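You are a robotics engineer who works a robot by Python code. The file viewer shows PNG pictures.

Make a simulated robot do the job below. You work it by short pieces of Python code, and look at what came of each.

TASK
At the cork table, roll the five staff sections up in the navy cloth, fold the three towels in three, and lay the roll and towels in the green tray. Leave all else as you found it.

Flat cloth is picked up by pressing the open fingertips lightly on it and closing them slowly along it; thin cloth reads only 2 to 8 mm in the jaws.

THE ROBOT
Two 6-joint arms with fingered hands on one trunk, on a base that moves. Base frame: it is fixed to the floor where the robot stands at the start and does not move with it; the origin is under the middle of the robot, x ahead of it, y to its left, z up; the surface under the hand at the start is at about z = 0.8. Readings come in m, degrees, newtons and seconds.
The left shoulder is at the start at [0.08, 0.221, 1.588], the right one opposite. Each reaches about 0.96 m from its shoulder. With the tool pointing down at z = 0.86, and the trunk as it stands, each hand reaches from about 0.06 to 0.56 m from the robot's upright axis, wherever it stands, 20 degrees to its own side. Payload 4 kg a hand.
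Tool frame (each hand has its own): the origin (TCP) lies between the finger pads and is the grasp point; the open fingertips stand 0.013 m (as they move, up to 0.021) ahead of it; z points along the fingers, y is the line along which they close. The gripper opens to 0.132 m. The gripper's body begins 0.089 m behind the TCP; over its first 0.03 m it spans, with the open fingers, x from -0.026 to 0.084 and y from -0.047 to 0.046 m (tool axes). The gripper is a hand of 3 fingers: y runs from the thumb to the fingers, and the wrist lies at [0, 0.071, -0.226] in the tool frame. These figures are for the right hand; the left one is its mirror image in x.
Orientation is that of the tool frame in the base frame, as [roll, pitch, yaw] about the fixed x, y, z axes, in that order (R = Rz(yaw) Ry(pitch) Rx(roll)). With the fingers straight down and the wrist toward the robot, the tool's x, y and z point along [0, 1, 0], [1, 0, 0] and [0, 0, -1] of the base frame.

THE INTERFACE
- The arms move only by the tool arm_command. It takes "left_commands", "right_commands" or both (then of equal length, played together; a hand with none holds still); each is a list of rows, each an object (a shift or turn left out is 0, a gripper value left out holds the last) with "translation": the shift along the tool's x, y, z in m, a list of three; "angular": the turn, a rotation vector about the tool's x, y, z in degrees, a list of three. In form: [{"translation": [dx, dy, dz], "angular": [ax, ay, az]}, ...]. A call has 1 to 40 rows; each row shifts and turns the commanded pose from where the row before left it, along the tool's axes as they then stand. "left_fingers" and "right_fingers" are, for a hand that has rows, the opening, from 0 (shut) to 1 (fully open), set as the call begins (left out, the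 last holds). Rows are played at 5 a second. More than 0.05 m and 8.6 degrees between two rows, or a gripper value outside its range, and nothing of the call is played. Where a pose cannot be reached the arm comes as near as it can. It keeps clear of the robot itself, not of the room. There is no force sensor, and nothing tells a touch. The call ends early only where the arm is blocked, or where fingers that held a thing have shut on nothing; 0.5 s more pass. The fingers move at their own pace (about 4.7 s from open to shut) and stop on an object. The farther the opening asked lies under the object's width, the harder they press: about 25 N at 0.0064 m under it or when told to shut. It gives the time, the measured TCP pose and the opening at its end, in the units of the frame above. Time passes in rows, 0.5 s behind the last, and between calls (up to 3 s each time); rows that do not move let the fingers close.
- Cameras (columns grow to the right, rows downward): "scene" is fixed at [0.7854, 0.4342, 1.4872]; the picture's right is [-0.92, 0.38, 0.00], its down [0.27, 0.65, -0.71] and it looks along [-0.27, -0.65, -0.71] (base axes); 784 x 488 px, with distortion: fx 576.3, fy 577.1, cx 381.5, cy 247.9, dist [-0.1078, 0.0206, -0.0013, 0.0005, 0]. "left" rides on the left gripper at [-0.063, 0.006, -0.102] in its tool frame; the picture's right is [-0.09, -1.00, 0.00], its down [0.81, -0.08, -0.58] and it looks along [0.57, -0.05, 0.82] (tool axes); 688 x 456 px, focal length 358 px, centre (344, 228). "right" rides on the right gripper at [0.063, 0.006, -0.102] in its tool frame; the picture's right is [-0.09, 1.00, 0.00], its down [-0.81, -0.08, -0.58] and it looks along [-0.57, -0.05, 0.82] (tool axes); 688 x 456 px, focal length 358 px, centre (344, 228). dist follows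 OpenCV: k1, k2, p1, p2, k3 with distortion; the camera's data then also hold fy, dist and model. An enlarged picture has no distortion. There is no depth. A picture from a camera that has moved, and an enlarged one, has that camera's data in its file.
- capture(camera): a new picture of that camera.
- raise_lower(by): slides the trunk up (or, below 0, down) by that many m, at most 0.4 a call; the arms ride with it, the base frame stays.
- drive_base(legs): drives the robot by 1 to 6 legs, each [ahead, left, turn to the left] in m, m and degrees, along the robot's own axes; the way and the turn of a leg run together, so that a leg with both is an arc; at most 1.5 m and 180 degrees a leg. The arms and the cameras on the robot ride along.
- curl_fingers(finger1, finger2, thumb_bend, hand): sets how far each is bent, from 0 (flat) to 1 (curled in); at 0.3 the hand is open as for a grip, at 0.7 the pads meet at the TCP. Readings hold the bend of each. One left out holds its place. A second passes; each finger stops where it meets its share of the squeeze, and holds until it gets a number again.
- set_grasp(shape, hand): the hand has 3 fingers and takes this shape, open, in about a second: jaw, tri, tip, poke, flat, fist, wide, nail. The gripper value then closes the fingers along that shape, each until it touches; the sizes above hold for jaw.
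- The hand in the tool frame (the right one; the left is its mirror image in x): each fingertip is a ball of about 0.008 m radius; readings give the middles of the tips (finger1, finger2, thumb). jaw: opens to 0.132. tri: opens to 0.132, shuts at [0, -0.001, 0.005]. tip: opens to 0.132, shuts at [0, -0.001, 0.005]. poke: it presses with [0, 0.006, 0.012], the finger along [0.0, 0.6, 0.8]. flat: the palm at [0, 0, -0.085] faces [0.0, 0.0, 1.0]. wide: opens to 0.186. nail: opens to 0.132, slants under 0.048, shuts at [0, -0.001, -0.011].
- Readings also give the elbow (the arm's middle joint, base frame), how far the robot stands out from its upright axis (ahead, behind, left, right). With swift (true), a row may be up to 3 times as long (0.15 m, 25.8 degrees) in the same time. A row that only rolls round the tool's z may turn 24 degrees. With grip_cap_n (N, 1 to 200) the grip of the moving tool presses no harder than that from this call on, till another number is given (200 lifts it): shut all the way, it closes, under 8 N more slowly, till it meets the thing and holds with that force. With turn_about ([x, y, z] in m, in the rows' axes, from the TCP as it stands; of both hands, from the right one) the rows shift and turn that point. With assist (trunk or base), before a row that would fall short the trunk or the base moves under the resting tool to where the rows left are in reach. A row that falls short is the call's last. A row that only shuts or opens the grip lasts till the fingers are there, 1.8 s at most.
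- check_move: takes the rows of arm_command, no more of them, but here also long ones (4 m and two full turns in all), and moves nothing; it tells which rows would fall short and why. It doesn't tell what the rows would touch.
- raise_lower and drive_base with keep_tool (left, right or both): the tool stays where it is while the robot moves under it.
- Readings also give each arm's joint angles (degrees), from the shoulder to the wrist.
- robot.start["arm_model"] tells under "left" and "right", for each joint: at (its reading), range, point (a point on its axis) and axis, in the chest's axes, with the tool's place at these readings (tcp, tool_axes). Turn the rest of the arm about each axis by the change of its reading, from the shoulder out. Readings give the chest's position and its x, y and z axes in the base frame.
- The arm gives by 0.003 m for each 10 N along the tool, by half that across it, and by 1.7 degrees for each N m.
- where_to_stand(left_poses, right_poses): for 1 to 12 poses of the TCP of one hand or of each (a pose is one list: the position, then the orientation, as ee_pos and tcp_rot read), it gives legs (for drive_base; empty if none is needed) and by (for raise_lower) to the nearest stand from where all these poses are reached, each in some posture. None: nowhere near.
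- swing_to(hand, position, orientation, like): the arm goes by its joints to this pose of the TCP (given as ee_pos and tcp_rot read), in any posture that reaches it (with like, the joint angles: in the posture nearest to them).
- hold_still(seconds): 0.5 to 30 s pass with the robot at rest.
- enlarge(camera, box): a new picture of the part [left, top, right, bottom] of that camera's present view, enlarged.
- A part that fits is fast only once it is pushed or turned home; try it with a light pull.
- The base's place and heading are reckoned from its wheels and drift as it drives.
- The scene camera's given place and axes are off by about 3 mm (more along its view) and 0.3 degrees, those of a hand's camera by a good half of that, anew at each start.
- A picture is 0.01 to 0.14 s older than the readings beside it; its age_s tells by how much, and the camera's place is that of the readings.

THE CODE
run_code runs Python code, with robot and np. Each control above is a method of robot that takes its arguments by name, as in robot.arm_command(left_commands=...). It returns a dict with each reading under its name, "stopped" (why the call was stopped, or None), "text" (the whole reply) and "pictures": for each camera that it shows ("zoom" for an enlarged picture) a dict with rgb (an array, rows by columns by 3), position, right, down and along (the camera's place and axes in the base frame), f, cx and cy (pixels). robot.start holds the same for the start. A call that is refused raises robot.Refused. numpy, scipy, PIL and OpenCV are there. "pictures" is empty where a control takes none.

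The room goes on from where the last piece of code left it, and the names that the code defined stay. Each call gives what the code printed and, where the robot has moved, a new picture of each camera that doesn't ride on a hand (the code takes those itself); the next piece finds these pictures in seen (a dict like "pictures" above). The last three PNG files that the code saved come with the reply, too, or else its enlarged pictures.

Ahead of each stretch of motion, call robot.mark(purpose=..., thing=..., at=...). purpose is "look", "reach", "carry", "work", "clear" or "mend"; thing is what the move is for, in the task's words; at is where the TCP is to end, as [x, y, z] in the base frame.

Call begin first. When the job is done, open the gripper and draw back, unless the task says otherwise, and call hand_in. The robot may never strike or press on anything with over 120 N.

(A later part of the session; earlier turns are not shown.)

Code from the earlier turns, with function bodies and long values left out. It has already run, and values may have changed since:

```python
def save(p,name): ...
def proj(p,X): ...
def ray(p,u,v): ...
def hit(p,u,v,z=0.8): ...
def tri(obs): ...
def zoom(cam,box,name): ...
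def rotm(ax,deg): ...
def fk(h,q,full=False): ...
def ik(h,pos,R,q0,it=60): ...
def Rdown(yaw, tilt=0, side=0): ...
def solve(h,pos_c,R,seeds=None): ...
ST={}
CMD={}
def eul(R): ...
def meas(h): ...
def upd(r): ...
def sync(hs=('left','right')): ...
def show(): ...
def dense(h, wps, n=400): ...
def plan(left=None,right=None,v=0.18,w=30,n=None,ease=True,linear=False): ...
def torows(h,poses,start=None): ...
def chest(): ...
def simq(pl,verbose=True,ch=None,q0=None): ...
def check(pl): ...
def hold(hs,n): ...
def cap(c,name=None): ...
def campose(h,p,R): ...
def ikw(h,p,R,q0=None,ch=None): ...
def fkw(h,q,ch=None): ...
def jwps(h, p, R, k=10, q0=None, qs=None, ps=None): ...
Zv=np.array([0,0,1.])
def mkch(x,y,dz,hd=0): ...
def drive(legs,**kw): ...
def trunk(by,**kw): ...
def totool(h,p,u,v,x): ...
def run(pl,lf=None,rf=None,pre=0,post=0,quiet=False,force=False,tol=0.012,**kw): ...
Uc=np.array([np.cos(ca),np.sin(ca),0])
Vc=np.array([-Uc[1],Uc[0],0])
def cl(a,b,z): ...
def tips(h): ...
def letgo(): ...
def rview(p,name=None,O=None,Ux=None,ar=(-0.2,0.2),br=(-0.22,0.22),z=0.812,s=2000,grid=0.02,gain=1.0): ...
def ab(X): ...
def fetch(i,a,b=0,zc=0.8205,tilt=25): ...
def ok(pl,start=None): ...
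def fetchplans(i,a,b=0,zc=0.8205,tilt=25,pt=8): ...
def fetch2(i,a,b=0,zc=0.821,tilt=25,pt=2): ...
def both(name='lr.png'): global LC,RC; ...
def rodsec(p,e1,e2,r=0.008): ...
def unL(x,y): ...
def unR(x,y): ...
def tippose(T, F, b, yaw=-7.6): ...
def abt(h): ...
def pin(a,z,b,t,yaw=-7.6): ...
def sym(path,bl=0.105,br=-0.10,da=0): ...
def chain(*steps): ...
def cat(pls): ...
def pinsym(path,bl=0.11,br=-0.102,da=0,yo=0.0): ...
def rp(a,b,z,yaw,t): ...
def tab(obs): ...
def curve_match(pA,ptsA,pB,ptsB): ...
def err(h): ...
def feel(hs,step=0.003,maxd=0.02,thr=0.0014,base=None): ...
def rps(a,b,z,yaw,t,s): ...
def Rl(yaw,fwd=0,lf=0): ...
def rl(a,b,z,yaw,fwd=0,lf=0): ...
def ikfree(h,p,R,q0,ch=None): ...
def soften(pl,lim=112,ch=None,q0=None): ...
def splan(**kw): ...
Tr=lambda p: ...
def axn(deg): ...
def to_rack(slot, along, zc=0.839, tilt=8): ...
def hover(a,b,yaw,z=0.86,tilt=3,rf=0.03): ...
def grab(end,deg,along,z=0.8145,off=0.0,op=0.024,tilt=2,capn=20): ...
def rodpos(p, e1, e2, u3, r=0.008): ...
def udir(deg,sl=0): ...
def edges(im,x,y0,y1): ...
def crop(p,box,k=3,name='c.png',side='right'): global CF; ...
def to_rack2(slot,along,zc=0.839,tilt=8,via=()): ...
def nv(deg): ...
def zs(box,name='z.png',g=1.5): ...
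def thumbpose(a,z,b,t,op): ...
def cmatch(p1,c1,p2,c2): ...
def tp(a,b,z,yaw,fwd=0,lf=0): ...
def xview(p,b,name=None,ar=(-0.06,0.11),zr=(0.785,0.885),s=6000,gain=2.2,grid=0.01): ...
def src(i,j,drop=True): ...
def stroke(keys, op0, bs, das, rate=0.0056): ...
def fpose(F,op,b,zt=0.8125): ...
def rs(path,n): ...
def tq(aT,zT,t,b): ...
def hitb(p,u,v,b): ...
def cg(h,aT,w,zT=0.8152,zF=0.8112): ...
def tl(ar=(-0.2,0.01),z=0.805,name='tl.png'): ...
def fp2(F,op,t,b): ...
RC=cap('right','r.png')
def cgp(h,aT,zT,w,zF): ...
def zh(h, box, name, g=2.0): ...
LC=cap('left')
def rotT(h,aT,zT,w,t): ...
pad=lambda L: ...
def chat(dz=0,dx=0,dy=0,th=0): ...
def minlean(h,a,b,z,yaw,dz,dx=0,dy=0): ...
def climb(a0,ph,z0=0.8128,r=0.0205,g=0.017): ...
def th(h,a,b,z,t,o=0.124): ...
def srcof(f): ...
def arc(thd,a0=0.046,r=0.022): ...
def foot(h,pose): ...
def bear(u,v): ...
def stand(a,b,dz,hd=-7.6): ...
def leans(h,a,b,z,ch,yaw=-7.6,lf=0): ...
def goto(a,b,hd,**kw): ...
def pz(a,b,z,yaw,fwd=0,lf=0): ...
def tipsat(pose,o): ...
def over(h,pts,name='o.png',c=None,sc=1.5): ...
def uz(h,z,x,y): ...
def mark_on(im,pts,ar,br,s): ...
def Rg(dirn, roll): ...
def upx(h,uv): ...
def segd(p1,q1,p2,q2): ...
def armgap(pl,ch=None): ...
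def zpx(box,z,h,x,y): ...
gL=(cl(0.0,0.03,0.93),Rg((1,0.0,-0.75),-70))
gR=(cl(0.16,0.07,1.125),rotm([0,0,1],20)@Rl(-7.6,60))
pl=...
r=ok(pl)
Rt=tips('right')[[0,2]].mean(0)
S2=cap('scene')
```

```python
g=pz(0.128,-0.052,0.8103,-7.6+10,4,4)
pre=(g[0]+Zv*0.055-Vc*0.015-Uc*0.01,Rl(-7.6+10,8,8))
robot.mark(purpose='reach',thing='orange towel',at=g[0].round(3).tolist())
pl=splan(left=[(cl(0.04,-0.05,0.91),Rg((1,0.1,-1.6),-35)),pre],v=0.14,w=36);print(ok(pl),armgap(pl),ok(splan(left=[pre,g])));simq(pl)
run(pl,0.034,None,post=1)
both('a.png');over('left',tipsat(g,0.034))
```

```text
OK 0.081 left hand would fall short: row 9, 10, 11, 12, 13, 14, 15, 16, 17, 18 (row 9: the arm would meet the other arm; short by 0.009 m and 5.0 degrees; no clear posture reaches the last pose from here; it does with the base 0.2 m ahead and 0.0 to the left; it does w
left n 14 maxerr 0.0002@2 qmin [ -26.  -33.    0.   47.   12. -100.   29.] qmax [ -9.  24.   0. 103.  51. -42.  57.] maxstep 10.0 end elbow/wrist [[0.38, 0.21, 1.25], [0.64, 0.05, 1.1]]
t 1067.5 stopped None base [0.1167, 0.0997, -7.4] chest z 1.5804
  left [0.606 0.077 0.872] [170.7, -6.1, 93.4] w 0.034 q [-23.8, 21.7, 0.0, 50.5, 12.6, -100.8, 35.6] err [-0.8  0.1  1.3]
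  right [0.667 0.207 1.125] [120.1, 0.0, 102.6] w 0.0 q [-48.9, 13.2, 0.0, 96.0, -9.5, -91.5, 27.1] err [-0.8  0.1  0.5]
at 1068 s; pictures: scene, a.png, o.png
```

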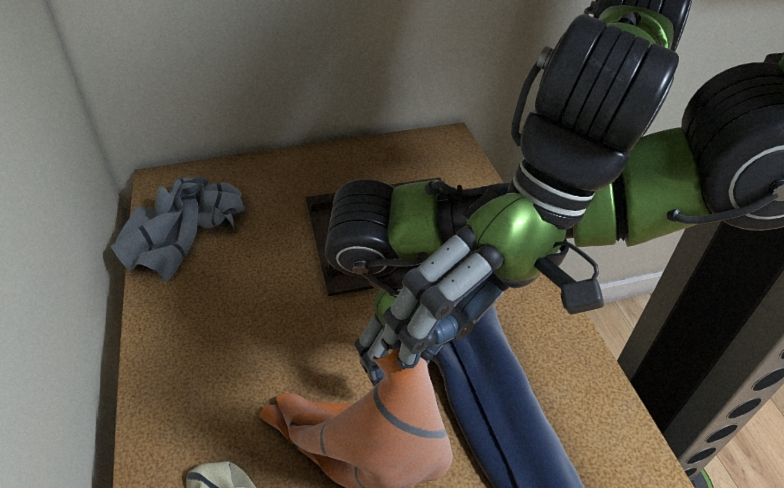

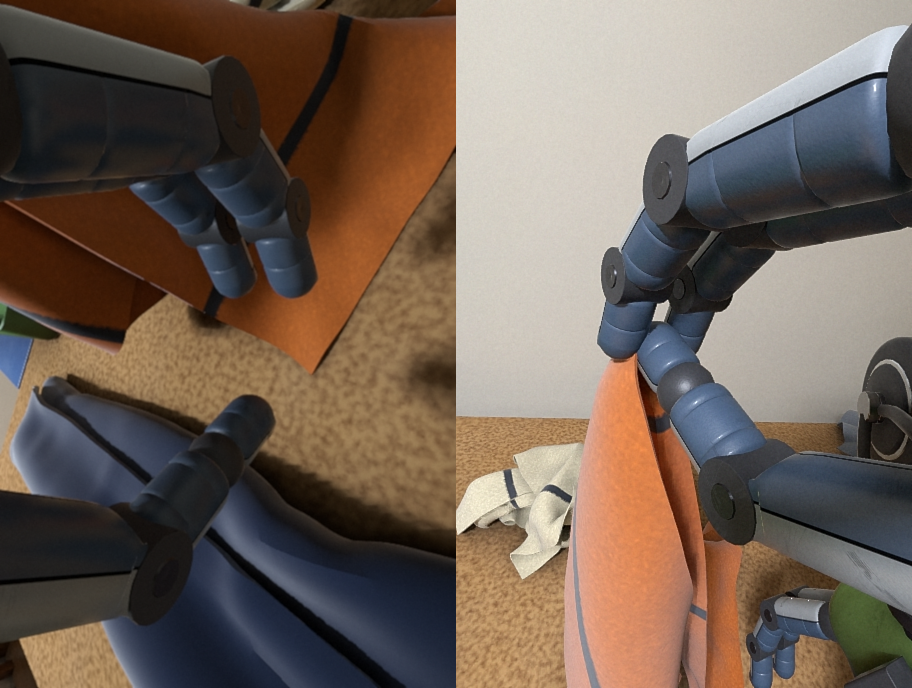

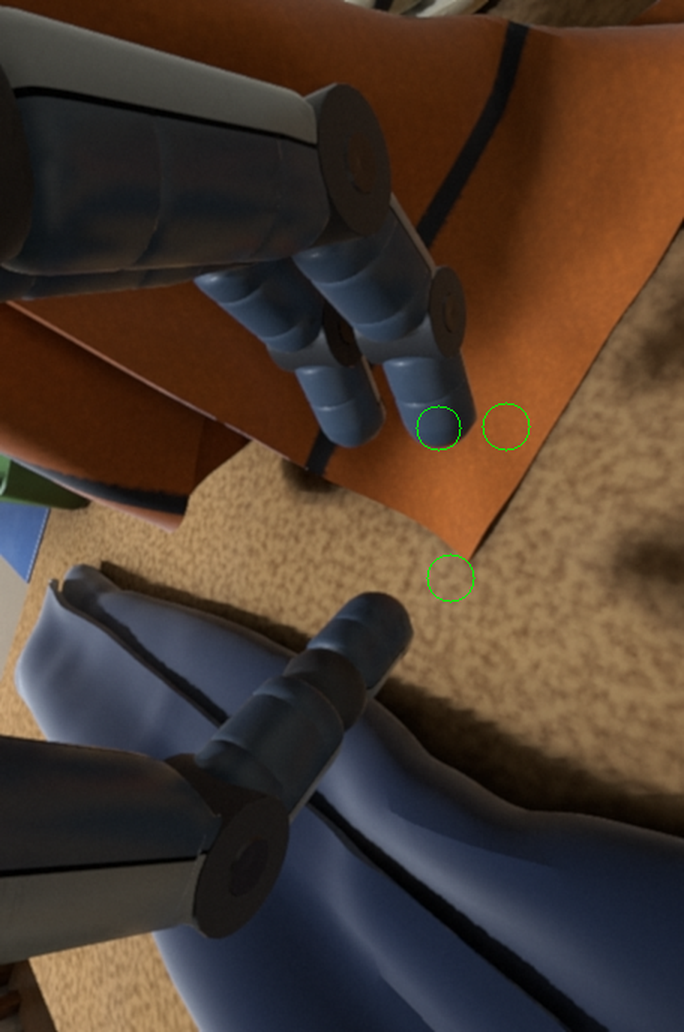

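```python
print(ab(hit(LC,*unL(313,373),0.803)),ab(hit(LC,*unL(270,342),0.805)),ab(hit(LC,*unL(400,228),0.803)))
g=pz(0.1335,-0.043,0.8103,-7.6-2,4,2)
over('left',tipsat(g,0.034));print([ab(t).round(3) for t in tipsat(g,0.034)])
pl=splan(left=[g],n=6);print(ok(pl),armgap(pl))
```

```text
[ 0.111 -0.058  0.803] [ 0.119 -0.029  0.805] [ 0.187 -0.076  0.803]
[array([ 0.159, -0.032,  0.812]), array([ 0.158, -0.056,  0.812]), array([ 0.109, -0.042,  0.81 ])]
left hand would fall short: row 2, 3, 4, 5, 6 (row 2: the arm would meet the other arm; short by 0.005 m and 1.0 degrees; no clear posture reaches the last pose from here; it does with the base 0.2 m ahead and 0.0 to the left; it does with the tool turned by [ 0.039
at 1068 s; pictures: scene, o.png
```

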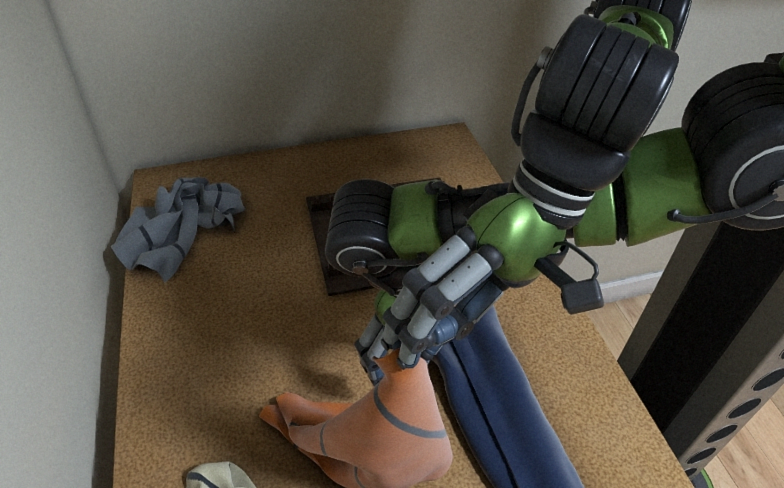

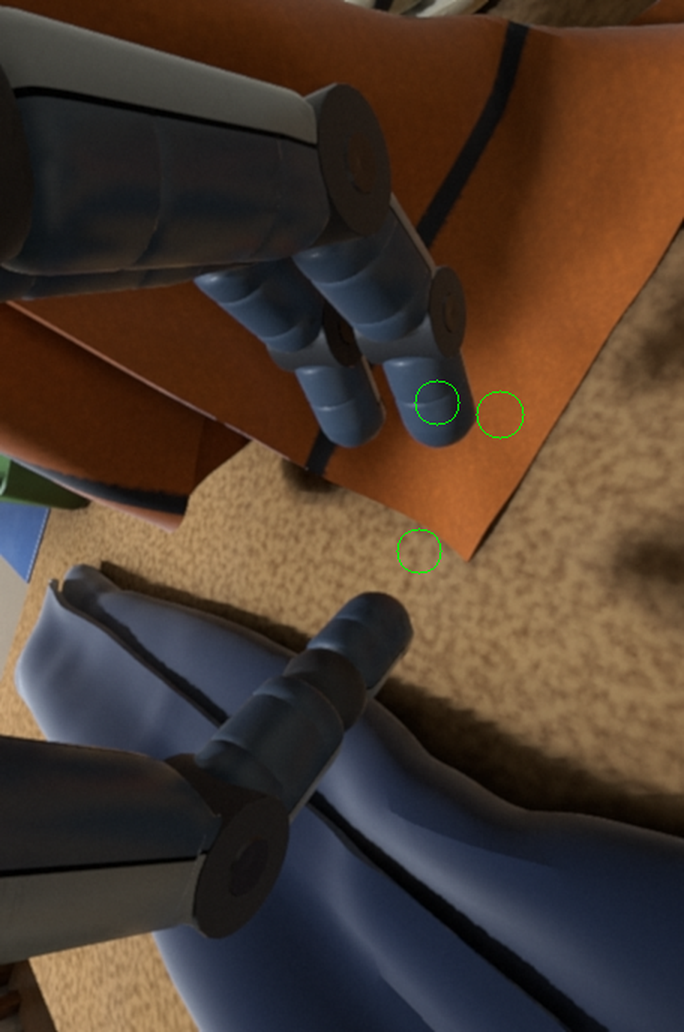

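```python
g=pz(0.1305,-0.043,0.8103,-7.6-2,5,3)
pR,RR=CMD['right']
for nm,gR in dict(a=(pR,rotm([0,0,1],-15)@RR),b=(pR+Uc*0.03+Vc*0.01-Zv*0.008,rotm([0,0,1],-15)@Rl(-7.6,52)@np.eye(3)),c=(pR+Uc*0.03+Vc*0.01-Zv*0.008,rotm([0,0,1],5)@Rl(-7.6,48)),d=(pR,rotm([0,0,1],20)@Rl(-7.6,48))).items():
    pl=splan(left=[g],right=[gR],n=7);print(nm,ok(pl)[:150],armgap(pl),armgap({h:pl[h][-1:] for h in pl}))
```

```text
a left hand would fall short: row 6 (row 6: the arm is stretched; short by 0.009 m and 2.0 degrees; no clear posture reaches the last pose from here; it 0.016 0.013
b left hand would fall short: row 3 (row 3: the arm would meet the other arm; short by 0.012 m and 3.0 degrees; no clear posture reaches the last pose f 0.017 0.017
c left hand would fall short: row 4, 5, 6 (row 4: the arm would meet the other arm; short by 0.012 m and 3.0 degrees; no clear posture reaches the last  0.039 0.043
d left hand would fall short: row 4, 5, 6 (row 4: the arm would meet the other arm; short by 0.006 m and 1.0 degrees; no clear posture reaches the last  0.05 0.053
at 1068 s; pictures: scene
```

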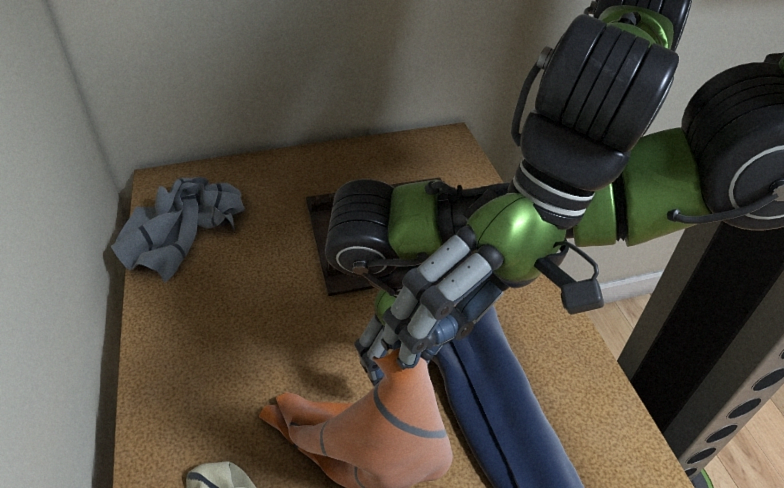

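```python
def gap2(pL,pR,ch):
    E={}
    for h,p in(('left',pL),('right',pR)):
        q,e=ikw(h,p[0],p[1],np.array(ST[h+'_joint angles'],float),ch);c,A=ch
        J=fk(h,q,True)[2]@A.T+c;E[h]=[J[1],J[3],J[5],p[0]-0.1*p[1][:,2]];E[h+'e']=e
    return round(min(segd(E['left'][i],E['left'][i+1],E['right'][j],E['right'][j+1]) for i in range(3) for j in range(3)),3),round(E['lefte'],3),round(E['righte'],3)
print('now',gap2(CMD['left'],CMD['right'],chest()))
for a_,b_,dz in[(-0.32,-0.12,0.022),(-0.27,-0.14,0.022),(-0.25,-0.14,0.022),(-0.25,-0.1,0.022),(-0.27,-0.14,-0.03),(-0.372,-0.109,-0.05)]:
    ch=stand(a_,b_,dz);print(a_,b_,dz,gap2(CMD['left'],CMD['right'],ch),gap2(g,CMD['right'],ch))
```

```text
now (np.float64(0.081), np.float64(0.0), np.float64(0.0))
-0.32 -0.12 0.022 (np.float64(0.084), np.float64(0.0), np.float64(0.0)) (np.float64(0.062), np.float64(0.0), np.float64(0.0))
-0.27 -0.14 0.022 (np.float64(0.086), np.float64(0.0), np.float64(0.0)) (np.float64(0.074), np.float64(0.0), np.float64(0.0))
-0.25 -0.14 0.022 (np.float64(0.084), np.float64(0.0), np.float64(0.0)) (np.float64(0.074), np.float64(0.0), np.float64(0.0))
-0.25 -0.1 0.022 (np.float64(0.072), np.float64(0.0), np.float64(0.0)) (np.float64(0.061), np.float64(0.0), np.float64(0.0))
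-0.27 -0.14 -0.03 (np.float64(0.097), np.float64(0.004), np.float64(0.0)) (np.float64(0.097), np.float64(0.0), np.float64(0.0))
-0.372 -0.109 -0.05 (np.float64(0.098), np.float64(0.0), np.float64(0.0)) (np.float64(0.089), np.float64(0.0), np.float64(0.0))
at 1068 s; pictures: none, as the robot has not moved
```

```python
Mc=cl(0.111,-0.058,0.803);res=[]
for da in(0,0.05,0.09):
  for db in(-0.03,0,0.04,0.07):
    a_,b_=0.16+da,0.07+db;z=0.803+np.sqrt(0.351**2-(a_-0.111)**2-(b_+0.058)**2)
    for yw in(0,20,40):
      for f in(45,60,75):
        for roll in(0,):
            gR=(cl(a_,b_,z),rotm([0,0,1],yw)@Rl(-7.6,f))
            r=gap2(g,gR,chest())
            if r[2]<0.002:res.append((r[0],round(a_,2),round(b_,2),round(z,3),yw,f))
print(sorted(res,reverse=True)[:12])
for f,lf in[(5,3),(10,3),(10,10),(14,6),(14,14)]:
    gg=pz(0.1305,-0.043,0.8103,-9.6,f,lf);print(f,lf,gap2(gg,CMD['right'],chest()),ok(splan(left=[gg],n=6))[:60])
```

```text
[(np.float64(0.109), 0.25, 0.07, np.float64(1.099), 40, 45), (np.float64(0.105), 0.25, 0.04, np.float64(1.11), 40, 45), (np.float64(0.103), 0.25, 0.04, np.float64(1.11), 20, 45), (np.float64(0.091), 0.16, 0.14, np.float64(1.089), 0, 75), (np.float64(0.09), 0.21, 0.07, np.float64(1.114), 40, 45), (np.float64(0.086), 0.25, 0.11, np.float64(1.078), 40, 45), (np.float64(0.086), 0.25, 0.07, np.float64(1.099), 40, 60), (np.float64(0.086), 0.25, 0.07, np.float64(1.099), 20, 45), (np.float64(0.085), 0.25, 0.04, np.float64(1.11), 0, 45), (np.float64(0.083), 0.21, 0.04, np.float64(1.125), 40, 45), (np.float64(0.082), 0.21, 0.04, np.float64(1.125), 20, 45), (np.float64(0.081), 0.25, 0.04, np.float64(1.11), 40, 60)]
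5 3 (np.float64(0.031), np.float64(0.024), np.float64(0.0)) left hand would fall short: row 2, 3, 4, 5, 6 (row 2: the ar
10 3 (np.float64(0.05), np.float64(0.0), np.float64(0.0)) left hand would fall short: row 3, 4, 5, 6 (row 3: the arm w
10 10 (np.float64(0.016), np.float64(0.013), np.float64(0.0)) left hand would fall short: row 3, 4, 5, 6 (row 3: the arm w
14 6 (np.float64(0.079), np.float64(0.0), np.float64(0.0)) OK
14 14 (np.float64(0.027), np.float64(0.006), np.float64(0.0)) left hand would fall short: row 4, 5, 6 (row 4: the arm woul
at 1068 s; pictures: scene
```

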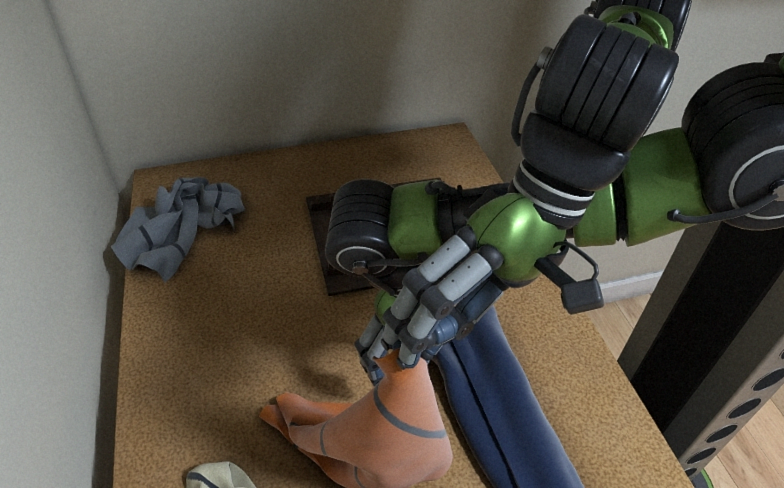

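```python
goto(-0.26,-0.15,-7.6,keep_tool='both')
both('a.png');print(ab(hit(LC,*unL(313,373),0.803)))
for f,lf in[(5,3),(8,4),(8,8)]:
    gg=pz(0.1305,-0.043,0.8103,-9.6,f,lf);print(f,lf,gap2(gg,CMD['right'],chest()),ok(splan(left=[gg],n=6))[:60])
g=pz(0.1305,-0.043,0.8103,-9.6,6,4);over('left',tipsat(g,0.034))
```

```text
leg [ 0.112 -0.041 -0.2  ]
t 1070.7 stopped None base [0.2238, 0.0465, -7.4] chest z 1.5804
  left [0.605 0.08  0.872] [170.6, -6.1, 93.4] w 0.034 q [-24.8, 0.4, 0.0, 78.9, 13.5, -107.4, 38.2] err [0. 0. 0.]
  right [0.665 0.21  1.126] [120.1, 0.0, 102.5] w 0.0 q [-63.9, 9.3, 0.0, 101.3, -13.7, -95.7, 40.7] err [0. 0. 0.]
took 3.2 [-0.258 -0.148  0.   ]
[ 0.11  -0.056  0.803]
5 3 (np.float64(0.077), np.float64(0.0), np.float64(0.0)) OK
8 4 (np.float64(0.086), np.float64(0.0), np.float64(0.0)) OK
8 8 (np.float64(0.09), np.float64(0.0), np.float64(0.0)) OK
at 1071 s; pictures: scene, a.png, o.png
```

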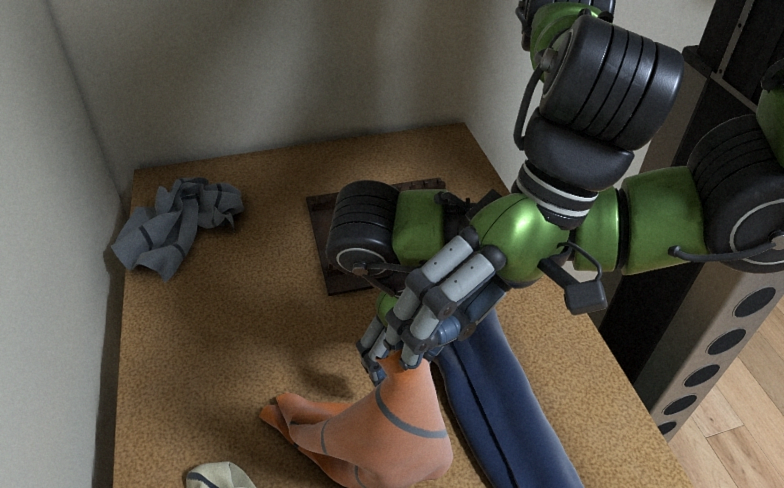

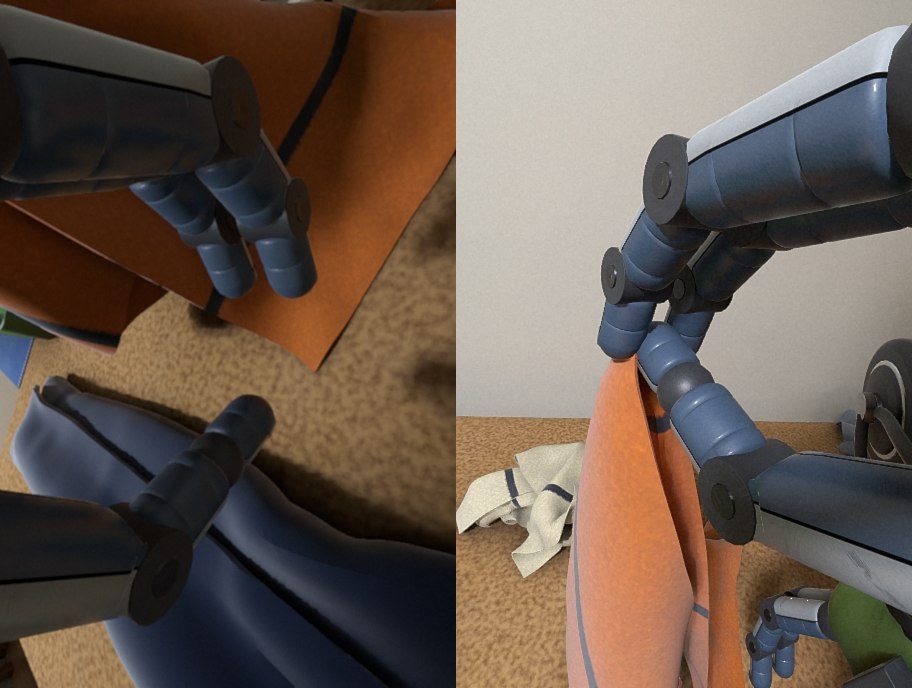

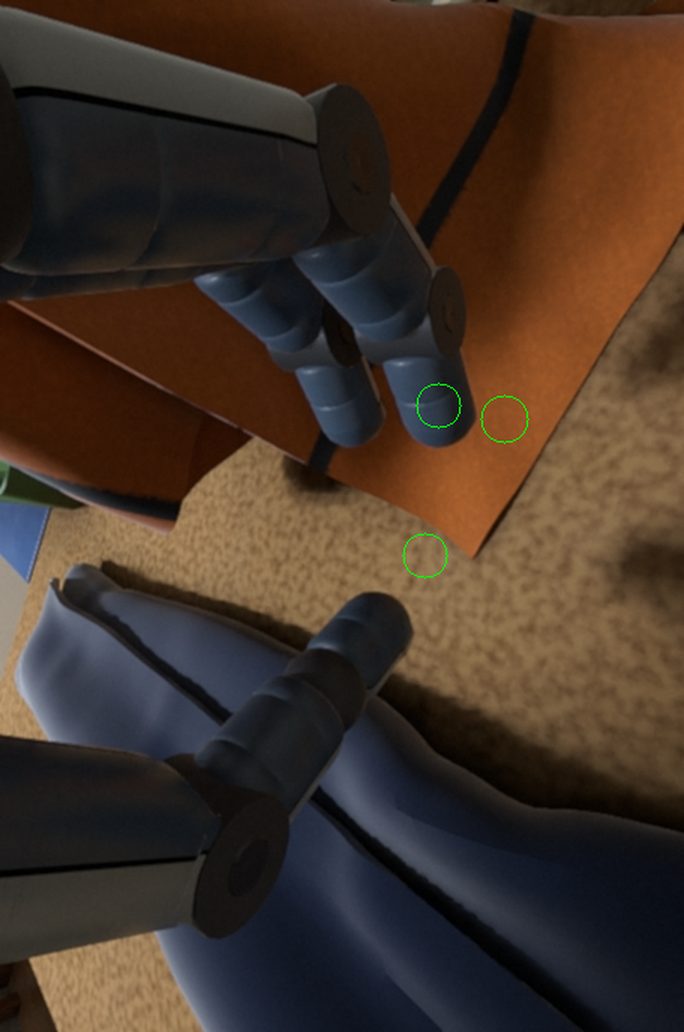

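```python
def closerows(g,op,inner=1,frac=1.0,extra=2):
    # close from op with the inner tips (1 fingers, -1 thumb, 0 none) standing still; keep the lower tip off the table
    n=int(np.ceil(op/0.0056));p,R=g;y=R[:,1].copy();y[2]=0
    return [(p+inner*frac*y*min(op,0.0056*k)/2,R) for k in range(1,n+extra+1)]
def pinch(G,op,inner=1,frac=1.0,lift=None,n=5):
    run(splan(**{h:[g] for h,g in G.items()},n=n),quiet=True)
    for h in G: print(h,abt(h),err(h).round(4))
    inn=inner if isinstance(inner,dict) else {h:inner for h in G}
    run({h:closerows(CMD[h],op,inn[h],frac) for h in G},0 if 'left' in G else None,0 if 'right' in G else None,quiet=True,grip_cap_n=22)
    lift=Zv*0.04 if lift is None else lift
    run(splan(**{h:[(CMD[h][0]+(lift[h] if isinstance(lift,dict) else lift),CMD[h][1])] for h in G},n=4))
    for h in G: print(h,ST[h+'_fingertips'])
g=pz(0.131,-0.043,0.811,-9.6,6,3)
pinch({'left':g},0.034,1,0.7,lift=Zv*0.03-Uc*0.015)
both('a.png')
```

```text
left [[0.1549, -0.0563, 0.8132], [0.1559, -0.0331, 0.8152], [0.1049, -0.0426, 0.8104]] [-0.    -0.001  0.001]
left n 4 maxerr 0.0001@0 qmin [ -20.    4.    0.   59.    7. -107.   18.] qmax [ -19.    8.    0.   70.    8. -101.   19.] maxstep 5.0 end elbow/wrist [[0.38, 0.23, 1.21], [0.66, 0.08, 1.08]]
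Traceback (most recent call last):
  File "code400", line 14, in <module>
    pinch({'left':g},0.034,1,0.7,lift=Zv*0.03-Uc*0.015)
    ~~~~~^^^^^^^^^^^^^^^^^^^^^^^^^^^^^^^^^^^^^^^^^^^^^^
  File "code400", line 11, in pinch
    run(splan(**{h:[(CMD[h][0]+(lift[h] if isinstance(lift,dict) else lift),CMD[h][1])] for h in G},n=4))
    ~~~^^^^^^^^^^^^^^^^^^^^^^^^^^^^^^^^^^^^^^^^^^^^^^^^^^^^^^^^^^^^^^^^^^^^^^^^^^^^^^^^^^^^^^^^^^^^^^^^^^
  File "code14", line 13, in run
    simq(pl);raise RuntimeError(t[:700])
             ^^^^^^^^^^^^^^^^^^^^^^^^^^^
RuntimeError: left hand would fall short: row 4 (row 4: the arm would meet the other arm; short by 0.004 m and 0.0 degrees; no clear posture reaches the last pose from here; it does with the base 0.1 m ahead and 0.0 to the left; it does with the tool turned by [15.0, -2.0, 2.0] degrees about the base axes; with assist the robot looks for a place from which the rows are in reach)
left fingertips at the last pose, as now bent (base frame): [[0.618, 0.088, 0.84], [0.616, 0.112, 0.843], [0.609, 0.101, 0.841]]
at 1076 s; pictures: scene
```

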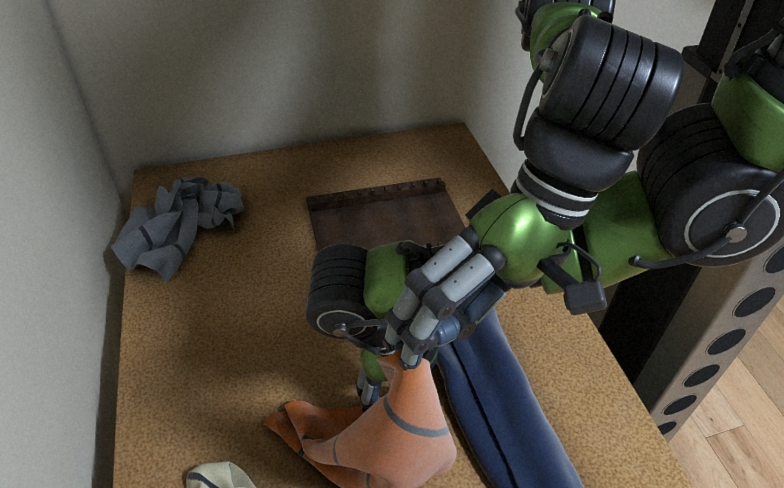

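```python
WL=[pz(0.14,-0.05,0.83,-9.6,16,4),pz(0.135,-0.03,0.865,-14,28,0),pz(0.13,0.06,0.885,-25,30,-14)]
WR=[(cl(0.24,0.05,1.115),rotm([0,0,1],28)@Rl(-7.6,52)),(cl(0.32,0.05,1.09),rotm([0,0,1],32)@Rl(-7.6,48)),(cl(0.40,0.09,1.02),rotm([0,0,1],35)@Rl(-7.6,46))]
pl=splan(left=WL,right=WR,v=0.12,w=30);print(ok(pl),armgap(pl));simq(pl)
print([round(np.linalg.norm(a[0]-b[0]),3) for a,b in zip(pl['left'],pl['right'])])
print([gap2(a,b,chest())[0] for a,b in zip(pl['left'],pl['right'])])
```

```text
OK 0.077
left n 15 maxerr 0.0001@14 qmin [ -24.  -17.    0.   59.   -1. -100.  -27.] qmax [  5.   9.   0.  97.   7. -88.  23.] maxstep 10.0 end elbow/wrist [[0.25, 0.26, 1.21], [0.59, 0.24, 1.12]]
right n 15 maxerr 0.0051@14 qmin [-62.   9.   0.  14. -13. -99.   4.] qmax [-39.  54.   0. 101.  -0. -62.  39.] maxstep 16.0 end elbow/wrist [[0.55, -0.01, 1.39], [0.81, 0.14, 1.23]]
[np.float64(0.331), np.float64(0.328), np.float64(0.322), np.float64(0.318), np.float64(0.314), np.float64(0.31), np.float64(0.305), np.float64(0.301), np.float64(0.3), np.float64(0.3), np.float64(0.3), np.float64(0.3), np.float64(0.302), np.float64(0.303), np.float64(0.304)]
[np.float64(0.077), np.float64(0.087), np.float64(0.101), np.float64(0.115), np.float64(0.128), np.float64(0.137), np.float64(0.146), np.float64(0.164), np.float64(0.186), np.float64(0.196), np.float64(0.205), np.float64(0.217), np.float64(0.235), np.float64(0.251), np.float64(0.258)]
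at 1077 s; pictures: scene
```

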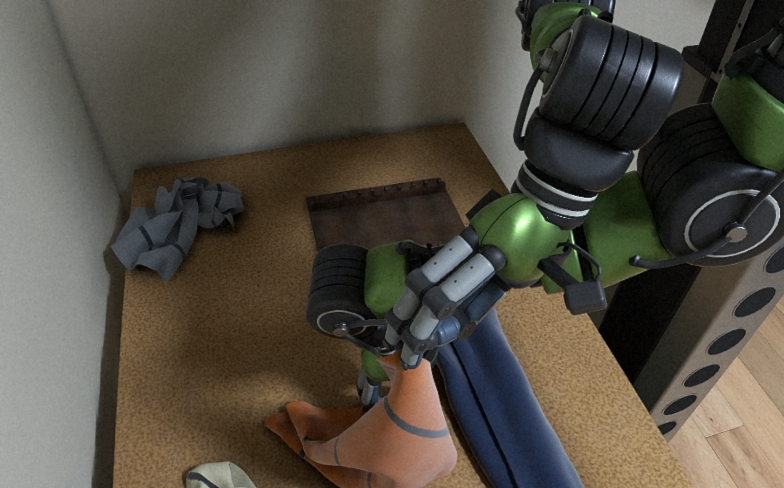

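```python
WR[2]=(cl(0.38,0.06,1.03),rotm([0,0,1],35)@Rl(-7.6,56))
pl=splan(left=WL,right=WR,v=0.12,w=30);r=ok(pl);print(r);simq(pl)
robot.mark(purpose='work',thing='orange towel',at=WL[-1][0].round(3).tolist())
run(pl,post=1)
both('a.png');zs([160,300,460,488],'z.png',1.6);
```

```text
OK
left n 14 maxerr 0.0002@13 qmin [ -24.  -17.    0.   59.   -1. -100.  -27.] qmax [  5.   9.   0.  97.   7. -88.  23.] maxstep 11.0 end elbow/wrist [[0.25, 0.26, 1.21], [0.59, 0.24, 1.12]]
right n 14 maxerr 0.0001@0 qmin [-62.   9.   0.  55. -13. -99.   3.] qmax [-38.  31.   0. 101.  -1. -70.  39.] maxstep 6.0 end elbow/wrist [[0.46, -0.07, 1.28], [0.75, 0.1, 1.21]]
t 1080.4 stopped None base [0.2238, 0.0464, -7.4] chest z 1.5804
  left [0.628 0.204 0.889] [147.5, 3.0, 60.6] w 0.0 q [5.3, -17.9, 0.0, 98.3, -0.8, -88.5, -27.3] err [-6.1  0.8 -0.1]
  right [0.884 0.168 1.029] [124.0, 0.0, 117.2] w 0.0 q [-38.0, 30.3, 0.0, 55.9, -1.0, -70.1, 3.5] err [ 0.4 -0.  -0.8]
at 1081 s; pictures: scene, a.png, z.png
```

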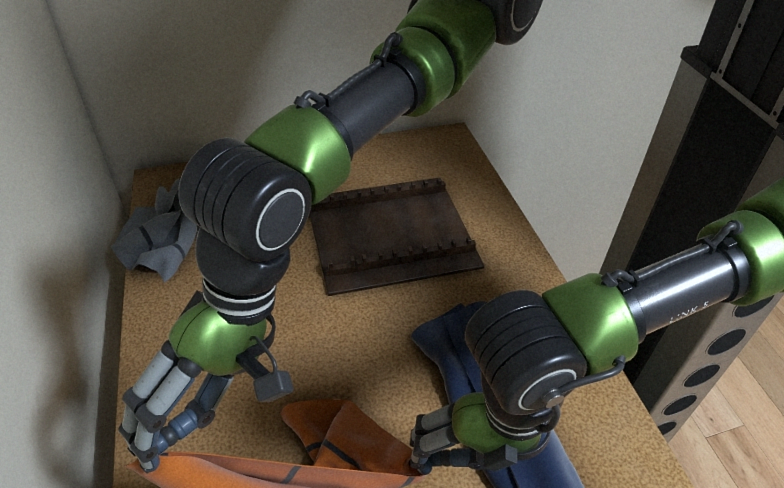

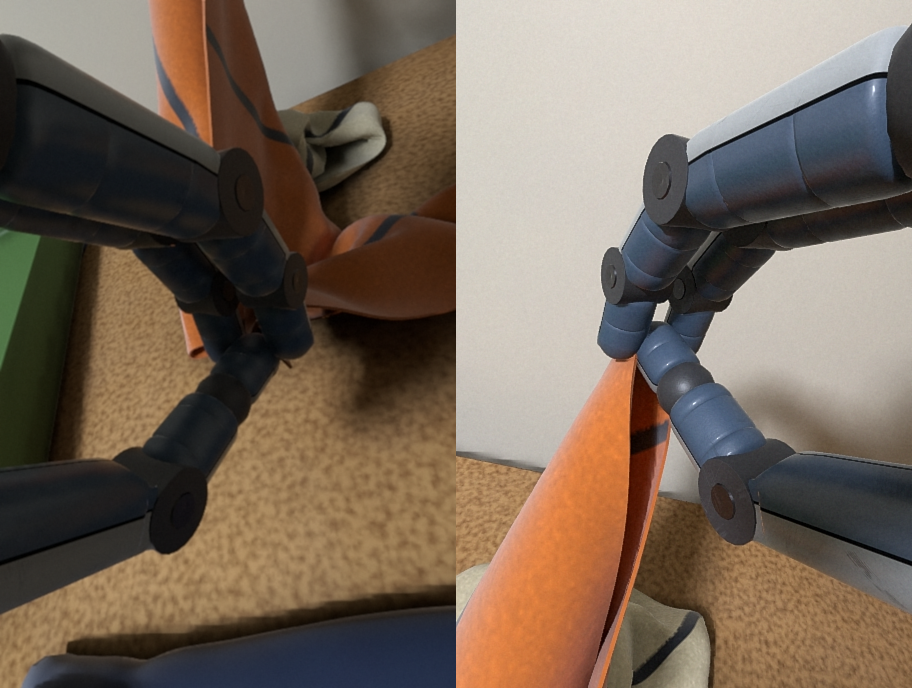

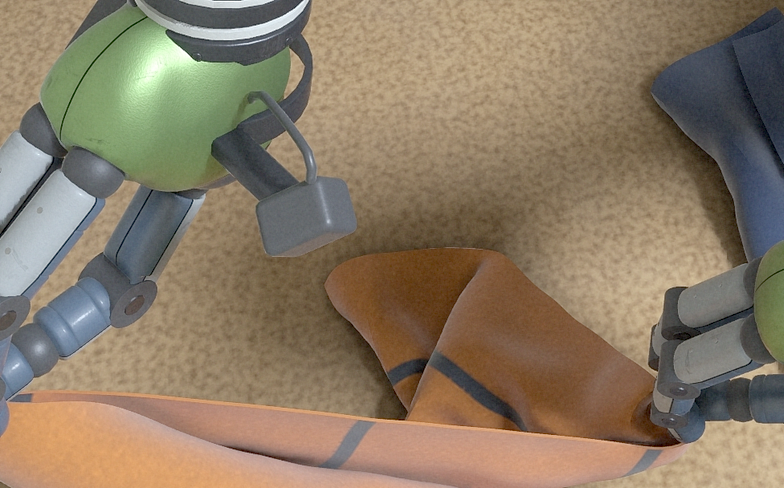

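```python
for a_,b_,z,f in[(0.36,0.13,0.93,62),(0.34,0.14,0.92,62),(0.34,0.13,0.93,55),(0.32,0.15,0.92,60)]:
    gR=(cl(a_,b_,z),rotm([0,0,1],40)@Rl(-7.6,f));print(a_,b_,z,f,gap2(CMD['left'],gR,chest()),ok(splan(right=[gR]))[:80])
```

```text
0.36 0.13 0.93 62 (np.float64(0.163), np.float64(0.0), np.float64(0.031)) right hand would fall short: row 4, 5 (row 4: the arm is stretched; short by 0.0
0.34 0.14 0.92 62 (np.float64(0.143), np.float64(0.0), np.float64(0.032)) right hand would fall short: row 4, 5, 6 (row 4: the arm is stretched; short by 
0.34 0.13 0.93 55 (np.float64(0.156), np.float64(0.0), np.float64(0.024)) right hand would fall short: row 5, 6 (row 5: the arm is stretched; short by 0.0
0.32 0.15 0.92 60 (np.float64(0.124), np.float64(0.0), np.float64(0.027)) right hand would fall short: row 4, 5, 6 (row 4: the arm is stretched; short by
at 1082 s; pictures: scene
```

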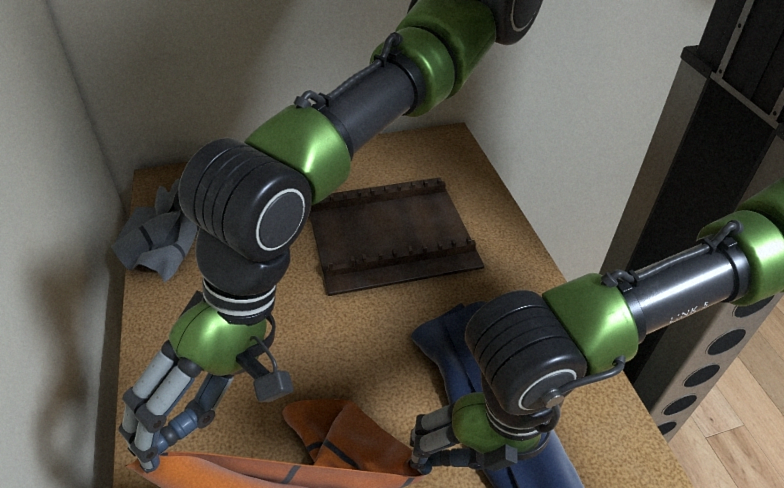

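```python
robot.mark(purpose='clear',thing='orange towel',at=cl(0.36,0.12,0.925).round(3).tolist())
trunk(-0.07,keep_tool='left')
gR=(cl(0.365,0.12,0.925),rotm([0,0,1],38)@Rl(-7.6,56))
pl=splan(right=[gR],v=0.12);print(ok(pl),gap2(CMD['left'],gR,chest()))
run(pl,quiet=True)
run(hold(['right'],4),None,0.034,quiet=True)
# on to above the last corner
gR2=pz(0.25,-0.14,0.93,-7.6+10,20,14)
robot.mark(purpose='reach',thing='orange towel',at=gR2[0].round(3).tolist())
pl=splan(right=[(gR[0]+Zv*0.04-Vc*0.04-Uc*0.01,gR[1]),gR2],v=0.16,w=36);print(ok(pl),armgap(pl))
run(pl)
both('a.png');zs([160,300,460,488],'z.png',1.6);
```

```text
t 1084.1 stopped None base [0.2238, 0.0465, -7.4] chest z 1.5098
  left [0.628 0.204 0.889] [147.5, 3.0, 60.6] w 0.0 q [5.2, -19.8, 0.0, 111.8, -0.9, -100.0, -27.3] err [0. 0. 0.]
  right [0.885 0.168 0.96 ] [124.1, -0.1, 117.3] w 0.0 q [-38.0, 30.2, 0.0, 56.2, -1.0, -70.4, 3.5] err [0. 0. 0.]
OK (np.float64(0.174), np.float64(0.0), np.float64(0.0))
OK 0.176
t 1090.6 stopped None base [0.2238, 0.0465, -7.4] chest z 1.5099
  left [0.628 0.203 0.889] [147.7, 2.9, 60.7] w 0.0 q [5.3, -19.7, 0.0, 111.6, -0.9, -100.0, -27.3] err [ 0.  -0.6 -0.3]
  right [ 0.727 -0.015  0.934] [155.1, -10.3, 96.7] w 0.0346 q [-23.7, 10.4, 0.0, 88.9, 13.2, -112.2, 11.6] err [ 0.1 -0.7 -0.2]
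at 1091 s; pictures: scene, a.png, z.png
```

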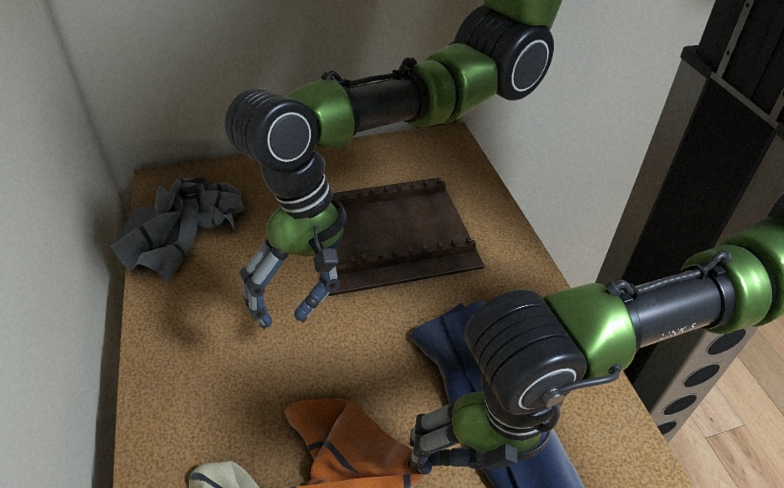

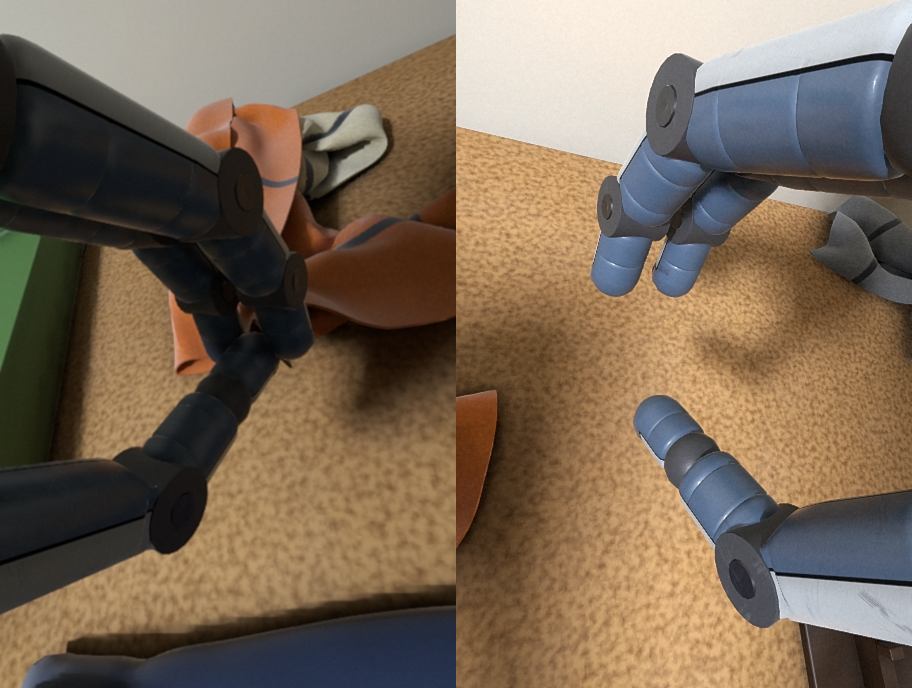

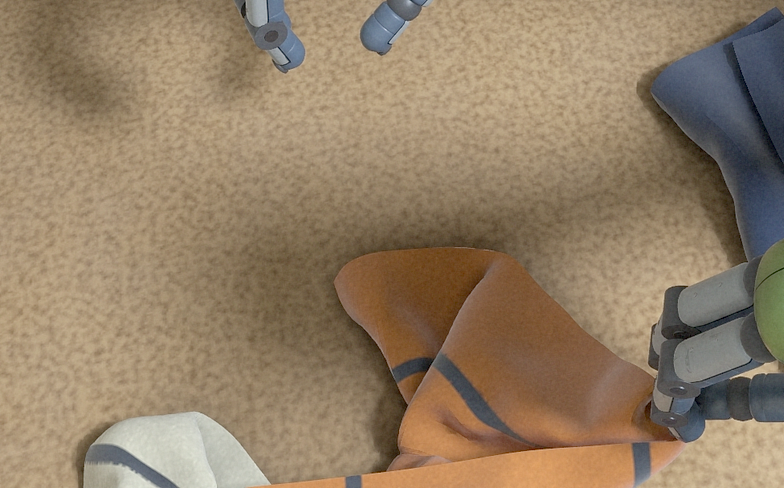

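```python
Z=zs([260,380,380,470],'z.png',1.6);ZR=zh('right',[456,360,560,560],'zr.png',1.6)
print('thumb px',proj(Z,tips('right')[2]));S3=cap('scene')
print(ab(hit(RC,*unR(497,390),0.803)),ab(hit(RC,*unR(497,390),0.82)))
print(cmatch(S3,[(285,411),(290,404),(297,401),(315,399),(335,399),(347,401)],RC,[unR(*p) for p in[(456,398),(497,390),(496,430),(488,475),(475,512),(456,543)]]))
Zt=zs([240,280,330,335],'z2.png',1.6);print(proj(Zt,tips('right')))
```

```text
thumb px [ 309.508 -327.318]
[ 0.27  -0.078  0.803] [ 0.265 -0.08   0.82 ]
[([0.269, -0.08, 0.816], 0.0031), ([0.263, -0.082, 0.83], 0.0009), ([0.254, -0.073, 0.849], 0.0), ([0.231, -0.082, 0.828], 0.0001), ([0.206, -0.078, 0.824], 0.0), ([0.191, -0.072, 0.823], 0.0)]
[[252.511 397.788]
 [185.078 301.274]
 [549.994 326.967]]
at 1091 s; pictures: z.png, zr.png, z2.png
```

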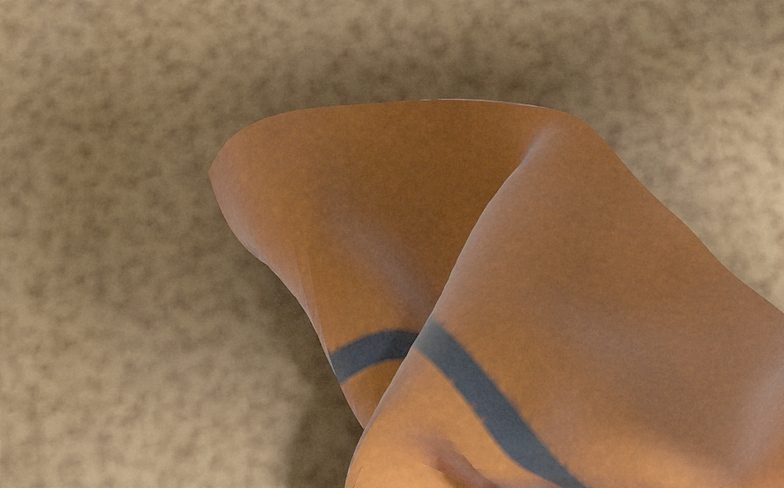

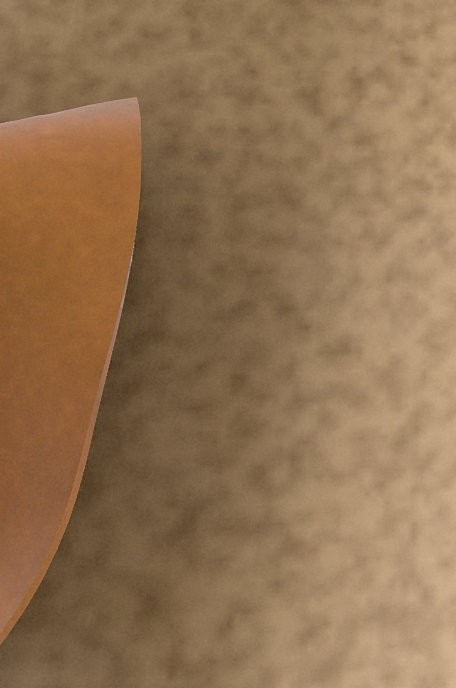

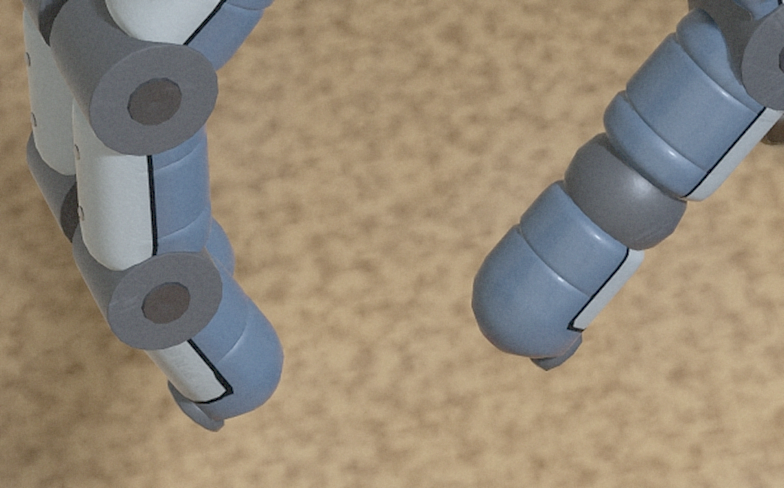

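```python
SOFF=np.zeros(3)
def calib(z,h,i,uv):
    global SOFF
    X=tips(h)[i];SOFF=X-hit(z,*uv,X[2]);print('scene offset (a,b)',round(SOFF@Uc,4),round(SOFF@Vc,4))
def sc(z):
    z=dict(z);z['position']=z['position']+SOFF;return z
calib(Zt,'right',2,(528,300));calib(Zt,'right',0,(229,363))
print(cmatch(sc(Z),[(210,175),(240,130),(300,108),(420,100),(540,106)],RC,[unR(*p) for p in[(456,398),(497,390),(496,430),(488,475),(475,512),(456,543)]]))
g=pz(0.252,-0.072,0.8125,-7.6+88,4,6)
pre=(g[0]+Zv*0.055-Vc*0.004,Rl(-7.6+88,8,8))
robot.mark(purpose='reach',thing='orange towel',at=g[0].round(3).tolist())
pl=splan(right=[pre],v=0.14,w=38);r=ok(pl);print(r,armgap(pl),ok(splan(right=[pre,g])))
if r=='OK' and armgap(pl)>0.12:
    R0_=RC;run(pl,post=1);both('a.png');over('right',tipsat(g,0.034))
```

```text
scene offset (a,b) -0.0023 0.0058
scene offset (a,b) -0.0024 0.0069
[([0.27, -0.078, 0.806], 0.0008), ([0.261, -0.075, 0.829], 0.0), ([0.246, -0.082, 0.822], 0.0), ([0.216, -0.08, 0.817], 0.0), ([0.189, -0.07, 0.817], 0.0011)]
OK 0.199 OK
t 1094.0 stopped None base [0.2238, 0.0465, -7.4] chest z 1.5099
  left [0.628 0.204 0.889] [147.5, 3.0, 60.6] w 0.0 q [5.3, -19.7, 0.0, 111.7, -0.9, -99.9, -27.3] err [ 0.1 -0.2 -0.4]
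  right [0.739 0.049 0.872] [171.7, 7.7, 170.5] w 0.0346 q [-39.3, 24.0, 0.0, 59.2, -28.5, -99.1, -47.0] err [ 0.2 -0.9 -0.3]
at 1094 s; pictures: scene, a.png, o.png
```

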